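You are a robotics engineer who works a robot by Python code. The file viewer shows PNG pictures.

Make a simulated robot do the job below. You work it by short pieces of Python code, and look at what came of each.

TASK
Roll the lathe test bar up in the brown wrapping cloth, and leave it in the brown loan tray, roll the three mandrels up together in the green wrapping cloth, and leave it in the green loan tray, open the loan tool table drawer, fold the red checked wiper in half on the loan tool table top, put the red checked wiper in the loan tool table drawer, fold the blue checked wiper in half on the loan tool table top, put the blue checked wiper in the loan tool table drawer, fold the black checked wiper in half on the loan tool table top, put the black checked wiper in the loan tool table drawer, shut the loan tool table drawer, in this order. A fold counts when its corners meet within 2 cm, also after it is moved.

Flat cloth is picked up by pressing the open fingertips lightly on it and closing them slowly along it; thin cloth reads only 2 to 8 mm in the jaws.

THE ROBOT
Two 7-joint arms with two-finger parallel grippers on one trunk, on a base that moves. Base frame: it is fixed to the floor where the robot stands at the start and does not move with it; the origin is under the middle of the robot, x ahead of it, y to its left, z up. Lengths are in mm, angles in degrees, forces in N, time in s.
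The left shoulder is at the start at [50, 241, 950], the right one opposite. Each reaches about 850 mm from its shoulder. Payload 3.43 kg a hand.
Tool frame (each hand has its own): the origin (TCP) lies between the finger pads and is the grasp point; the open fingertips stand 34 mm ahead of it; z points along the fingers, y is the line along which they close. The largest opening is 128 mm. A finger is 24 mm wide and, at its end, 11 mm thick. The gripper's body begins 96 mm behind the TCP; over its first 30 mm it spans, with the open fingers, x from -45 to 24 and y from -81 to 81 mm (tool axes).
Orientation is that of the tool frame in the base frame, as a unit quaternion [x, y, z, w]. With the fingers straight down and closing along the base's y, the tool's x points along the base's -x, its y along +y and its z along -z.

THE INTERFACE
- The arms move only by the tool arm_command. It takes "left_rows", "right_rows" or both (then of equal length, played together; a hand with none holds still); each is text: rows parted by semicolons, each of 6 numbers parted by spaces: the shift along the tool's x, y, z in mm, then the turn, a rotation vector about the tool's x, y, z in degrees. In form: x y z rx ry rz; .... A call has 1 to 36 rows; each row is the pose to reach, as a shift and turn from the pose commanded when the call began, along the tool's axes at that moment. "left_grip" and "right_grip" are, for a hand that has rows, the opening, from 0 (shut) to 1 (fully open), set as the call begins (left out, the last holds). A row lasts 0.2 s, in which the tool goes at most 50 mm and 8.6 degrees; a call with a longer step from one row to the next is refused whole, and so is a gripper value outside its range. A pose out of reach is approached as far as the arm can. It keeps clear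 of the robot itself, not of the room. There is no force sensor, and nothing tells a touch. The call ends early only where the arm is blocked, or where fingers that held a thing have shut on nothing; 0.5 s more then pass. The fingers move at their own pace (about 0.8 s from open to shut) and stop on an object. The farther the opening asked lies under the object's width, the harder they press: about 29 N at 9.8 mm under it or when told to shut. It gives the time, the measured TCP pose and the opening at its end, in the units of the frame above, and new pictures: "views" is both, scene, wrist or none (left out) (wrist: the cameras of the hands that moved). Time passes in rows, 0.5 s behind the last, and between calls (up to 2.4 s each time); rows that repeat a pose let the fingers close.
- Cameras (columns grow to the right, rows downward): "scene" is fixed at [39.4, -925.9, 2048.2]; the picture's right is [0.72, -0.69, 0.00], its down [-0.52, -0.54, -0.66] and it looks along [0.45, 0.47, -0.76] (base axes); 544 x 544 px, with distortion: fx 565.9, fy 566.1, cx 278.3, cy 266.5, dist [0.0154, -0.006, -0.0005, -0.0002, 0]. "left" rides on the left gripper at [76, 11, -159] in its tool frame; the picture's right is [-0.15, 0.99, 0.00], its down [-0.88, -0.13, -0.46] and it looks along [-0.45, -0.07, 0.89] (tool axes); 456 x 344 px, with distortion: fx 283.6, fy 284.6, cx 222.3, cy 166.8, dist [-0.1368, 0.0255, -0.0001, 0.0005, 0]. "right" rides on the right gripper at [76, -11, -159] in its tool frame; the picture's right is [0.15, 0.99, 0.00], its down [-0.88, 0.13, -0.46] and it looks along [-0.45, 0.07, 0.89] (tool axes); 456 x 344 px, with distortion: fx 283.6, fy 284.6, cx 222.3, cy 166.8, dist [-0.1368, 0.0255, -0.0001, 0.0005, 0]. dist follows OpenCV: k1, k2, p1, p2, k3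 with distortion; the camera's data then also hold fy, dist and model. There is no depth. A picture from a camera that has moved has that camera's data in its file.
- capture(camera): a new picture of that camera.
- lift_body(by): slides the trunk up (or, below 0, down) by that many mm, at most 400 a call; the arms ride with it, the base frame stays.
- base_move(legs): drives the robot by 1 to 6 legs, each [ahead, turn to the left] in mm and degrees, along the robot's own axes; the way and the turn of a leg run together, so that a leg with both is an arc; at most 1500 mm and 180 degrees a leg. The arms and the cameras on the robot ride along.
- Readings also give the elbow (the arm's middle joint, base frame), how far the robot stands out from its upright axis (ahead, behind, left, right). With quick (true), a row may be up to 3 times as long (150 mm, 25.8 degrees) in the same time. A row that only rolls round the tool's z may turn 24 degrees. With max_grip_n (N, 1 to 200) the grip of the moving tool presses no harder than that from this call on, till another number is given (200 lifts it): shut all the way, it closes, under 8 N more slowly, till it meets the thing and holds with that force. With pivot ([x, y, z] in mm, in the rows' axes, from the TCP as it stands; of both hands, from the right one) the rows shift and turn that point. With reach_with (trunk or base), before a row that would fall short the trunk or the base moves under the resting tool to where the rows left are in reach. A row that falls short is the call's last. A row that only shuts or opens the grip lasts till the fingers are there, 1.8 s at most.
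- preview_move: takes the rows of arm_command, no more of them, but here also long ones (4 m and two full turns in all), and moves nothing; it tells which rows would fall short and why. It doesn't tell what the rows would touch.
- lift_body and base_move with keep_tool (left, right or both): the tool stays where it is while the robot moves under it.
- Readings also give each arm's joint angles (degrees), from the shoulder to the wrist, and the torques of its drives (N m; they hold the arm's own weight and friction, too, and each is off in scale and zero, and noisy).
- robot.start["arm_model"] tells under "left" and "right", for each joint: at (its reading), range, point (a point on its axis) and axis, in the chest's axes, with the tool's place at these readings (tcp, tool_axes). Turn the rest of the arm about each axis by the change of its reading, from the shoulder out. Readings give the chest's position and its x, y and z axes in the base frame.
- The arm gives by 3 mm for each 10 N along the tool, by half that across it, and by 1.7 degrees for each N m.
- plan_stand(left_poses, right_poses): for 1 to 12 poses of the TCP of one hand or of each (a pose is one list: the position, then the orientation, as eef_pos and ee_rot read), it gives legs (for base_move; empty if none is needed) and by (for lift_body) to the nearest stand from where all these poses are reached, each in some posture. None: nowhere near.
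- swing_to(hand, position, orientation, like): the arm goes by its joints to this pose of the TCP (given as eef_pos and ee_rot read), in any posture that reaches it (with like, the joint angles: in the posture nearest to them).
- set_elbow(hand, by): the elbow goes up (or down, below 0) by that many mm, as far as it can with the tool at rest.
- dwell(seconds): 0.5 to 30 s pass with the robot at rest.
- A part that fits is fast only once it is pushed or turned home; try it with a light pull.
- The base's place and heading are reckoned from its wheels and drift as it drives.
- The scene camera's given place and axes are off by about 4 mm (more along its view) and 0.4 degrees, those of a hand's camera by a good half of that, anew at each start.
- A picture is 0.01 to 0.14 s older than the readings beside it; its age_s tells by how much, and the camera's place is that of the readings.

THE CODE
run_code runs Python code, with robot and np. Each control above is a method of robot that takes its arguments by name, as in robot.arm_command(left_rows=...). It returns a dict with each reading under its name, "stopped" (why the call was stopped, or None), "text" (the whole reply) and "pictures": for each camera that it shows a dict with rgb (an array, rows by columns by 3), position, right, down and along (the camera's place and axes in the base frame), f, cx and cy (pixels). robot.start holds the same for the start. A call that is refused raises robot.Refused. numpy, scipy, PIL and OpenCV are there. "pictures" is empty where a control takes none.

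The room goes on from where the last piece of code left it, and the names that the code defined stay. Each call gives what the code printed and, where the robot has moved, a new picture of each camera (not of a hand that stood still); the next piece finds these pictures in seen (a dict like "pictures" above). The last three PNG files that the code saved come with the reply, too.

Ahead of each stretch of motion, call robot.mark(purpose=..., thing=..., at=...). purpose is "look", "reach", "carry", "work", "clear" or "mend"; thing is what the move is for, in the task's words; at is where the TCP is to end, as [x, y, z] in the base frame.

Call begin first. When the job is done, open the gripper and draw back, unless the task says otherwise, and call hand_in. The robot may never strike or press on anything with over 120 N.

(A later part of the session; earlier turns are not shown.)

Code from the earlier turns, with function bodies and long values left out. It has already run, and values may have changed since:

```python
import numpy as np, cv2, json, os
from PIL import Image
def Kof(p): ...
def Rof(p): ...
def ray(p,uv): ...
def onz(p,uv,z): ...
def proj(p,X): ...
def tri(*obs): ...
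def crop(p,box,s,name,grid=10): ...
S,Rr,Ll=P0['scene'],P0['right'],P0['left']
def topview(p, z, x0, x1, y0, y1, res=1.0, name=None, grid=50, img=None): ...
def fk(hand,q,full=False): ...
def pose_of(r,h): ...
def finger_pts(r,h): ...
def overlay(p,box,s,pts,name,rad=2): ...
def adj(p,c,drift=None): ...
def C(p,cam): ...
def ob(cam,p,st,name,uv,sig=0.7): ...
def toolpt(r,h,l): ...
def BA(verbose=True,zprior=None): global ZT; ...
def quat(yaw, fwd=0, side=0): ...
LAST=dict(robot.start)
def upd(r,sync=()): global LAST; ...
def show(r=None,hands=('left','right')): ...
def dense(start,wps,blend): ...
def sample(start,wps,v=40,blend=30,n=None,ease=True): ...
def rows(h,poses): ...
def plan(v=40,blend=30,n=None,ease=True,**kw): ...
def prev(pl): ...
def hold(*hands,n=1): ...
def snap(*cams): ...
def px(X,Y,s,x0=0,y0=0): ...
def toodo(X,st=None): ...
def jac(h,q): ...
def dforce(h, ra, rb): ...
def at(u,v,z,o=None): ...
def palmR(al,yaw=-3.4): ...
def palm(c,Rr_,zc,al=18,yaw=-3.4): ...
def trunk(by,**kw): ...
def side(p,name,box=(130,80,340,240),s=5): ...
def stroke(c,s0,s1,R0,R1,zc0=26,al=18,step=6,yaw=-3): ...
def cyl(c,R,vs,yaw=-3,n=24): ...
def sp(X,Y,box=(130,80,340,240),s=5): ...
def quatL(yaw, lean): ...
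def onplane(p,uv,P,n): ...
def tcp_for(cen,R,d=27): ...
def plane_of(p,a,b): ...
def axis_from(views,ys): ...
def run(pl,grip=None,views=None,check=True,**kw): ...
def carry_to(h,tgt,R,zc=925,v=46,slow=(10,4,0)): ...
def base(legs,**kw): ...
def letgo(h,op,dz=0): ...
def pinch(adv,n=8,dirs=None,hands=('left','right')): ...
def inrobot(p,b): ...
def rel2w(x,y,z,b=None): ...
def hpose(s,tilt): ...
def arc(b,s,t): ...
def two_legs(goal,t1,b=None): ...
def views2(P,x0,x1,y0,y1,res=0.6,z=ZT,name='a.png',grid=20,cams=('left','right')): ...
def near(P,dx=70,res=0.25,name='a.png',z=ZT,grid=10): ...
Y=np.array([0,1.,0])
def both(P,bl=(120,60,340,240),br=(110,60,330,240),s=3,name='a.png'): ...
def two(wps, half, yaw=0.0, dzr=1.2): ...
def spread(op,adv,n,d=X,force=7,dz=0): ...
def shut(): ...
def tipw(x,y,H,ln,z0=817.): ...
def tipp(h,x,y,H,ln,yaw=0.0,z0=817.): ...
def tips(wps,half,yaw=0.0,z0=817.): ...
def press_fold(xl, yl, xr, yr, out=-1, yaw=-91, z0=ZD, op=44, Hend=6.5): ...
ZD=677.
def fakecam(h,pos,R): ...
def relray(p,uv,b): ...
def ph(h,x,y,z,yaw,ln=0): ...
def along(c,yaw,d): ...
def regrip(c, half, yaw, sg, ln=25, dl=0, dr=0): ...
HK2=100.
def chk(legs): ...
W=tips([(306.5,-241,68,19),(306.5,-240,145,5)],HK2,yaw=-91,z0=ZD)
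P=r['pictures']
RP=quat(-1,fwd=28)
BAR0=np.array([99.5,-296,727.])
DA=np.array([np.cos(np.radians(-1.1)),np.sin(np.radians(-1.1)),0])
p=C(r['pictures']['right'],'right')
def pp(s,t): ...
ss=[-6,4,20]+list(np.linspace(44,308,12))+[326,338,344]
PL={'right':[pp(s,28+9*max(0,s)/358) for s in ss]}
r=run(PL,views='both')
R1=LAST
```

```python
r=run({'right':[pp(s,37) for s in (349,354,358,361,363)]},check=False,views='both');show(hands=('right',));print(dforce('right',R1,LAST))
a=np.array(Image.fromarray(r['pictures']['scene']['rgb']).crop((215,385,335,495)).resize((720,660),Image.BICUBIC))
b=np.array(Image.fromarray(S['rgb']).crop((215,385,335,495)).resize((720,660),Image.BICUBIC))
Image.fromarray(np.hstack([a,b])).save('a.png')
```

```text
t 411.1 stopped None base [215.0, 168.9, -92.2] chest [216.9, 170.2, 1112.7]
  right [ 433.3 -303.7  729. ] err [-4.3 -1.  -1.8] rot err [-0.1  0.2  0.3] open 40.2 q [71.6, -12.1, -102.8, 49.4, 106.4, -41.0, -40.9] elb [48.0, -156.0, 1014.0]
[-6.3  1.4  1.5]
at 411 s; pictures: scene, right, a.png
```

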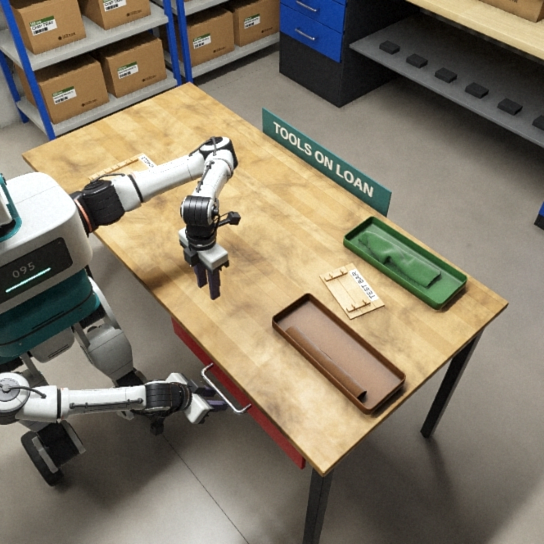

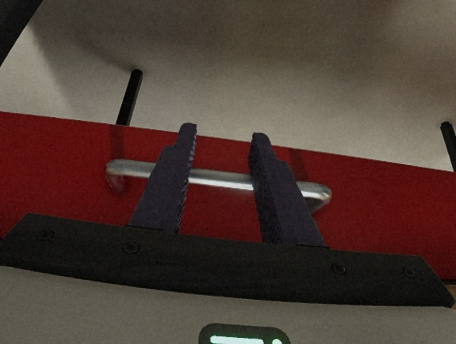

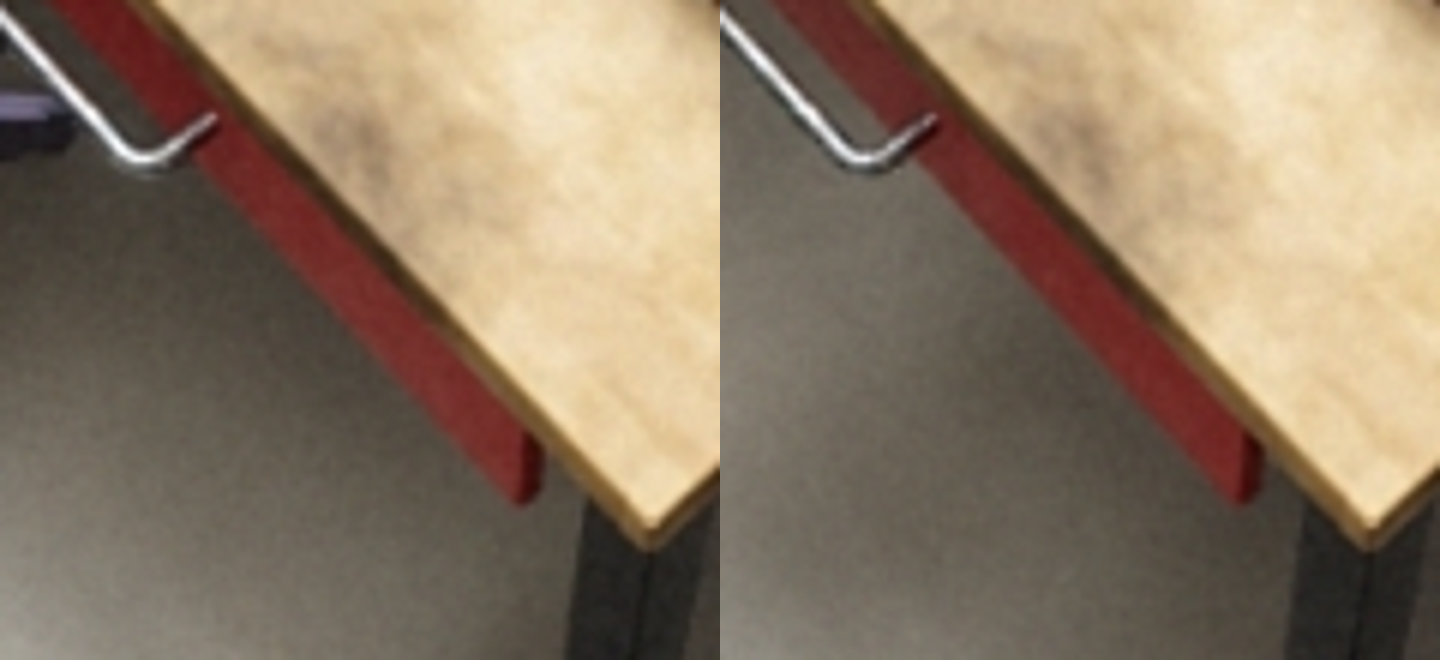

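```python
robot.mark(purpose='clear',thing='loan tool table drawer',at=[270,-290,860])
r=run(plan(v=36,blend=30,right=[pp(305,35),(np.array([270,-290,860.]),quat(-1,fwd=15))]),views='both');show()
F=r['pictures']['scene']
a=np.array(Image.fromarray(F['rgb']).crop((215,385,335,495)).resize((600,550),Image.BICUBIC))
b=np.array(Image.fromarray(S['rgb']).crop((215,385,335,495)).resize((600,550),Image.BICUBIC))
Image.fromarray(np.hstack([a,b])).save('a.png')
crop(F,(260,200,480,425),5,'b.png',grid=0)
Image.fromarray(np.hstack([F['rgb'],S['rgb']])).resize((1632,816),Image.BICUBIC).save('c.png')
```

```text
t 413.2 stopped None base [215.1, 168.9, -92.2] chest [217.4, 170.3, 1114.6]
  left [ 545.6 -170.9  988.8] err [ 0.6 -0.9 -1.2] rot err [-0.  -0.1 -0.1] open 40.2 q [114.4, 79.1, -93.2, 125.2, 106.0, -104.3, -41.1] elb [755.0, 30.0, 1146.0]
  right [ 270.  -289.5  860.3] err [0.  0.5 0.3] rot err [-0.   0.2  0.1] open 40.0 q [99.9, 7.8, -107.7, 84.0, 107.2, -61.1, -19.9] elb [-59.0, -176.0, 1162.0]
at 413 s; pictures: scene, right, a.png, b.png, c.png
```

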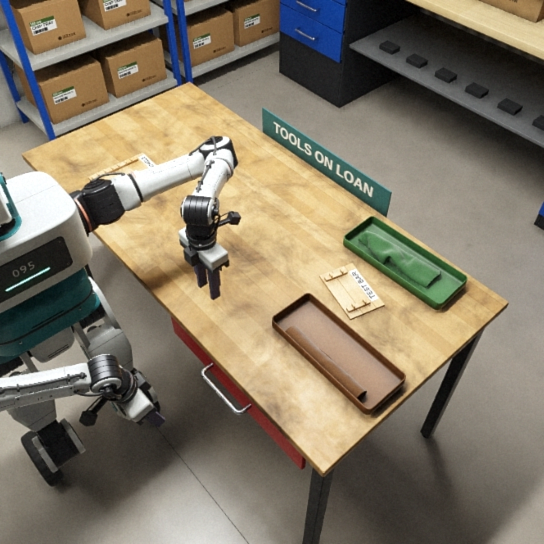

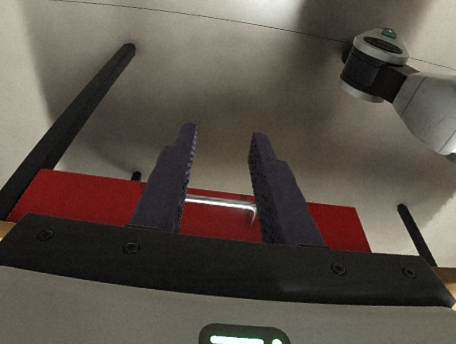

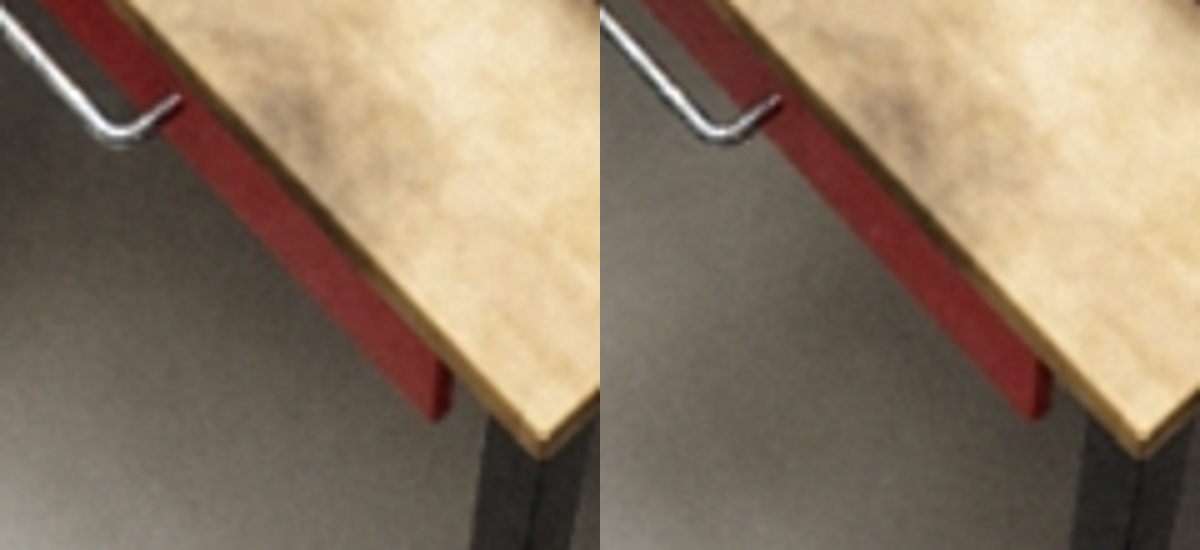

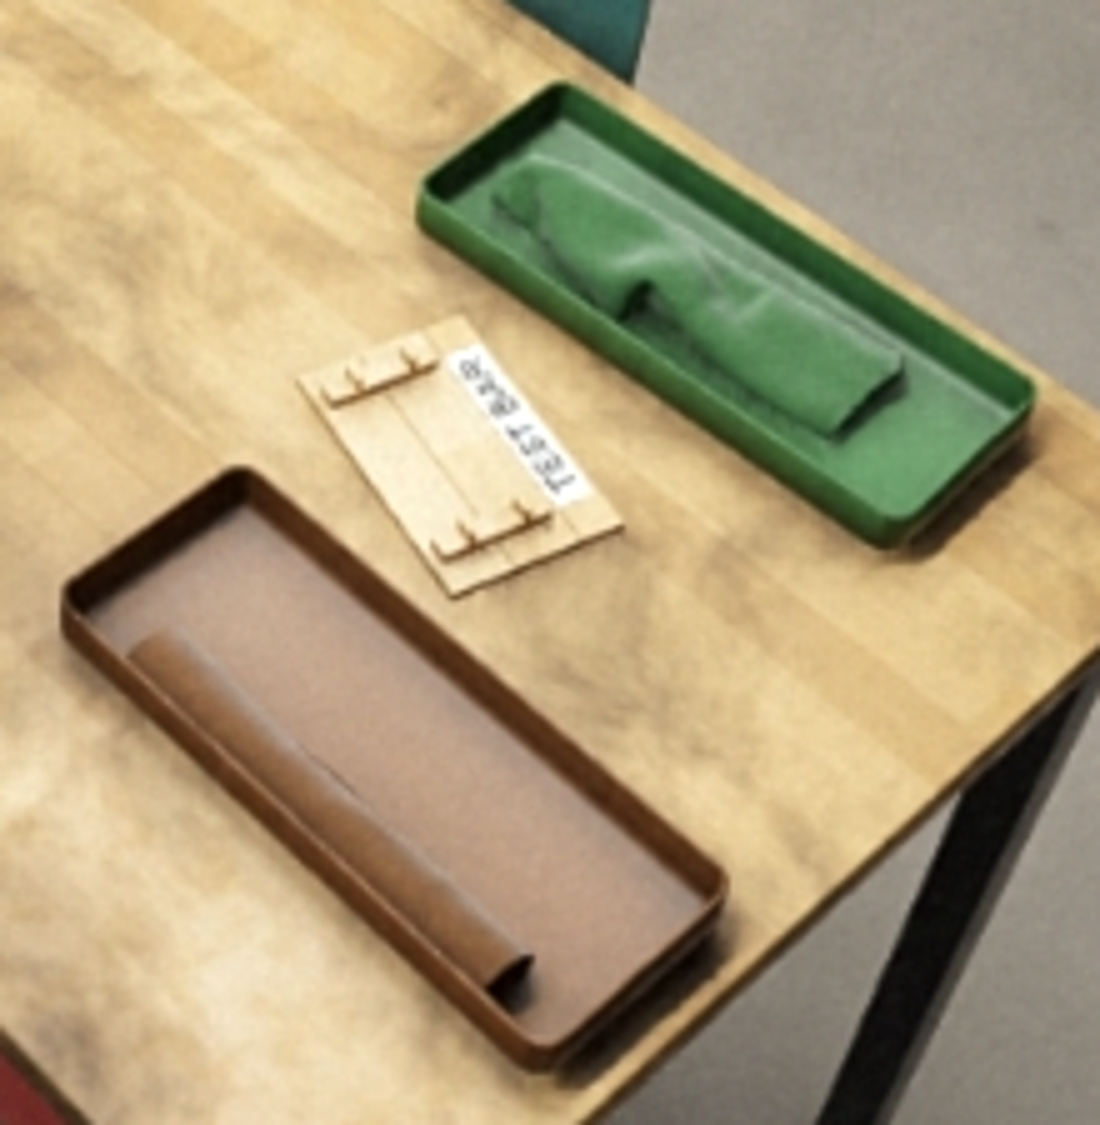

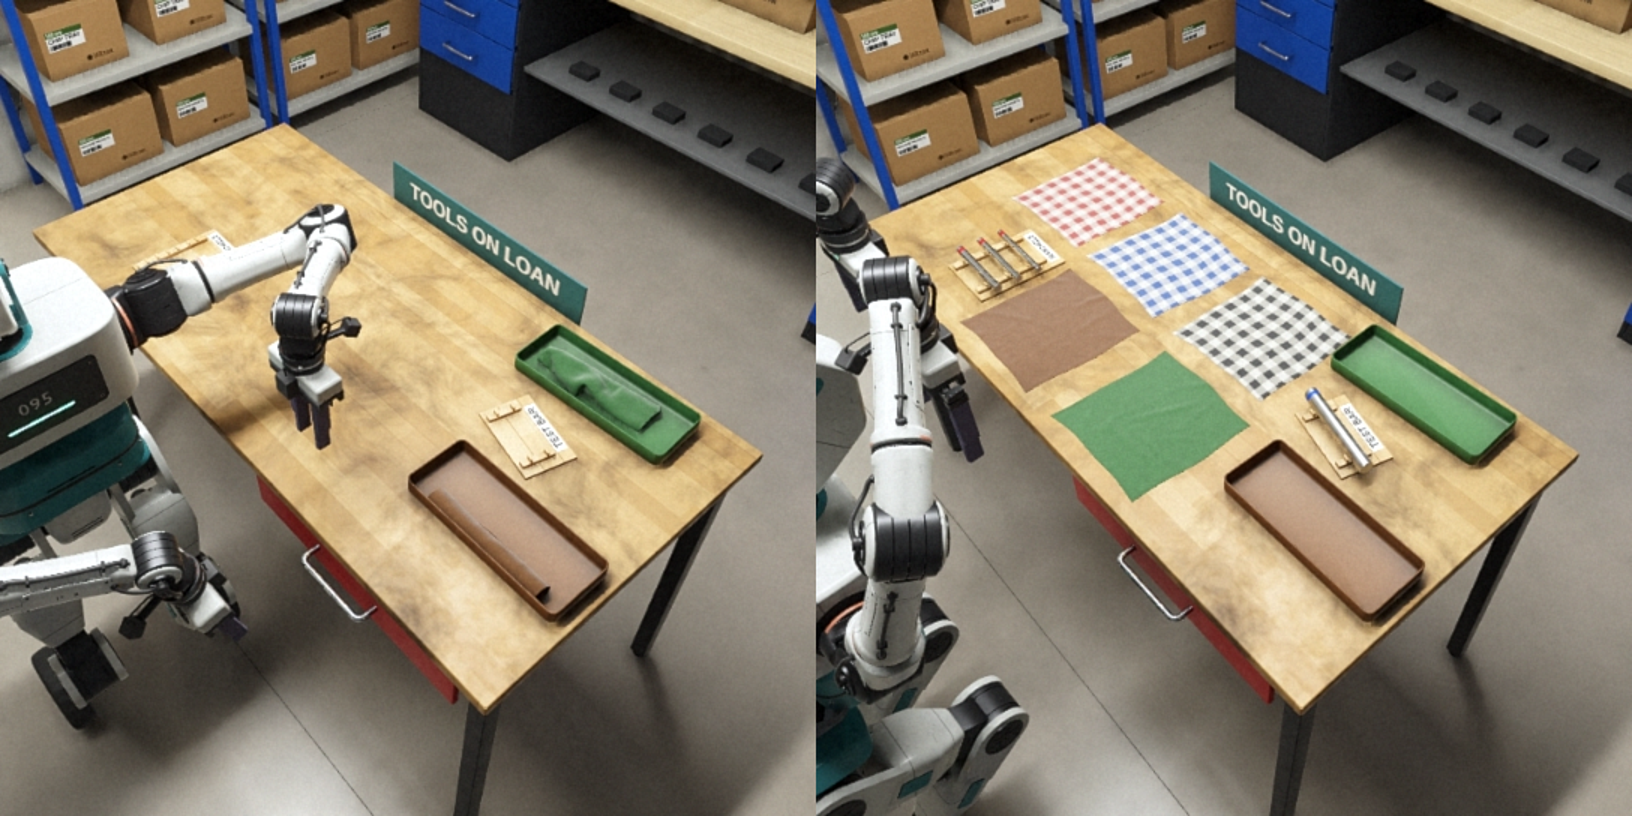

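Request:
hand_in()

```text
Handed in.
```

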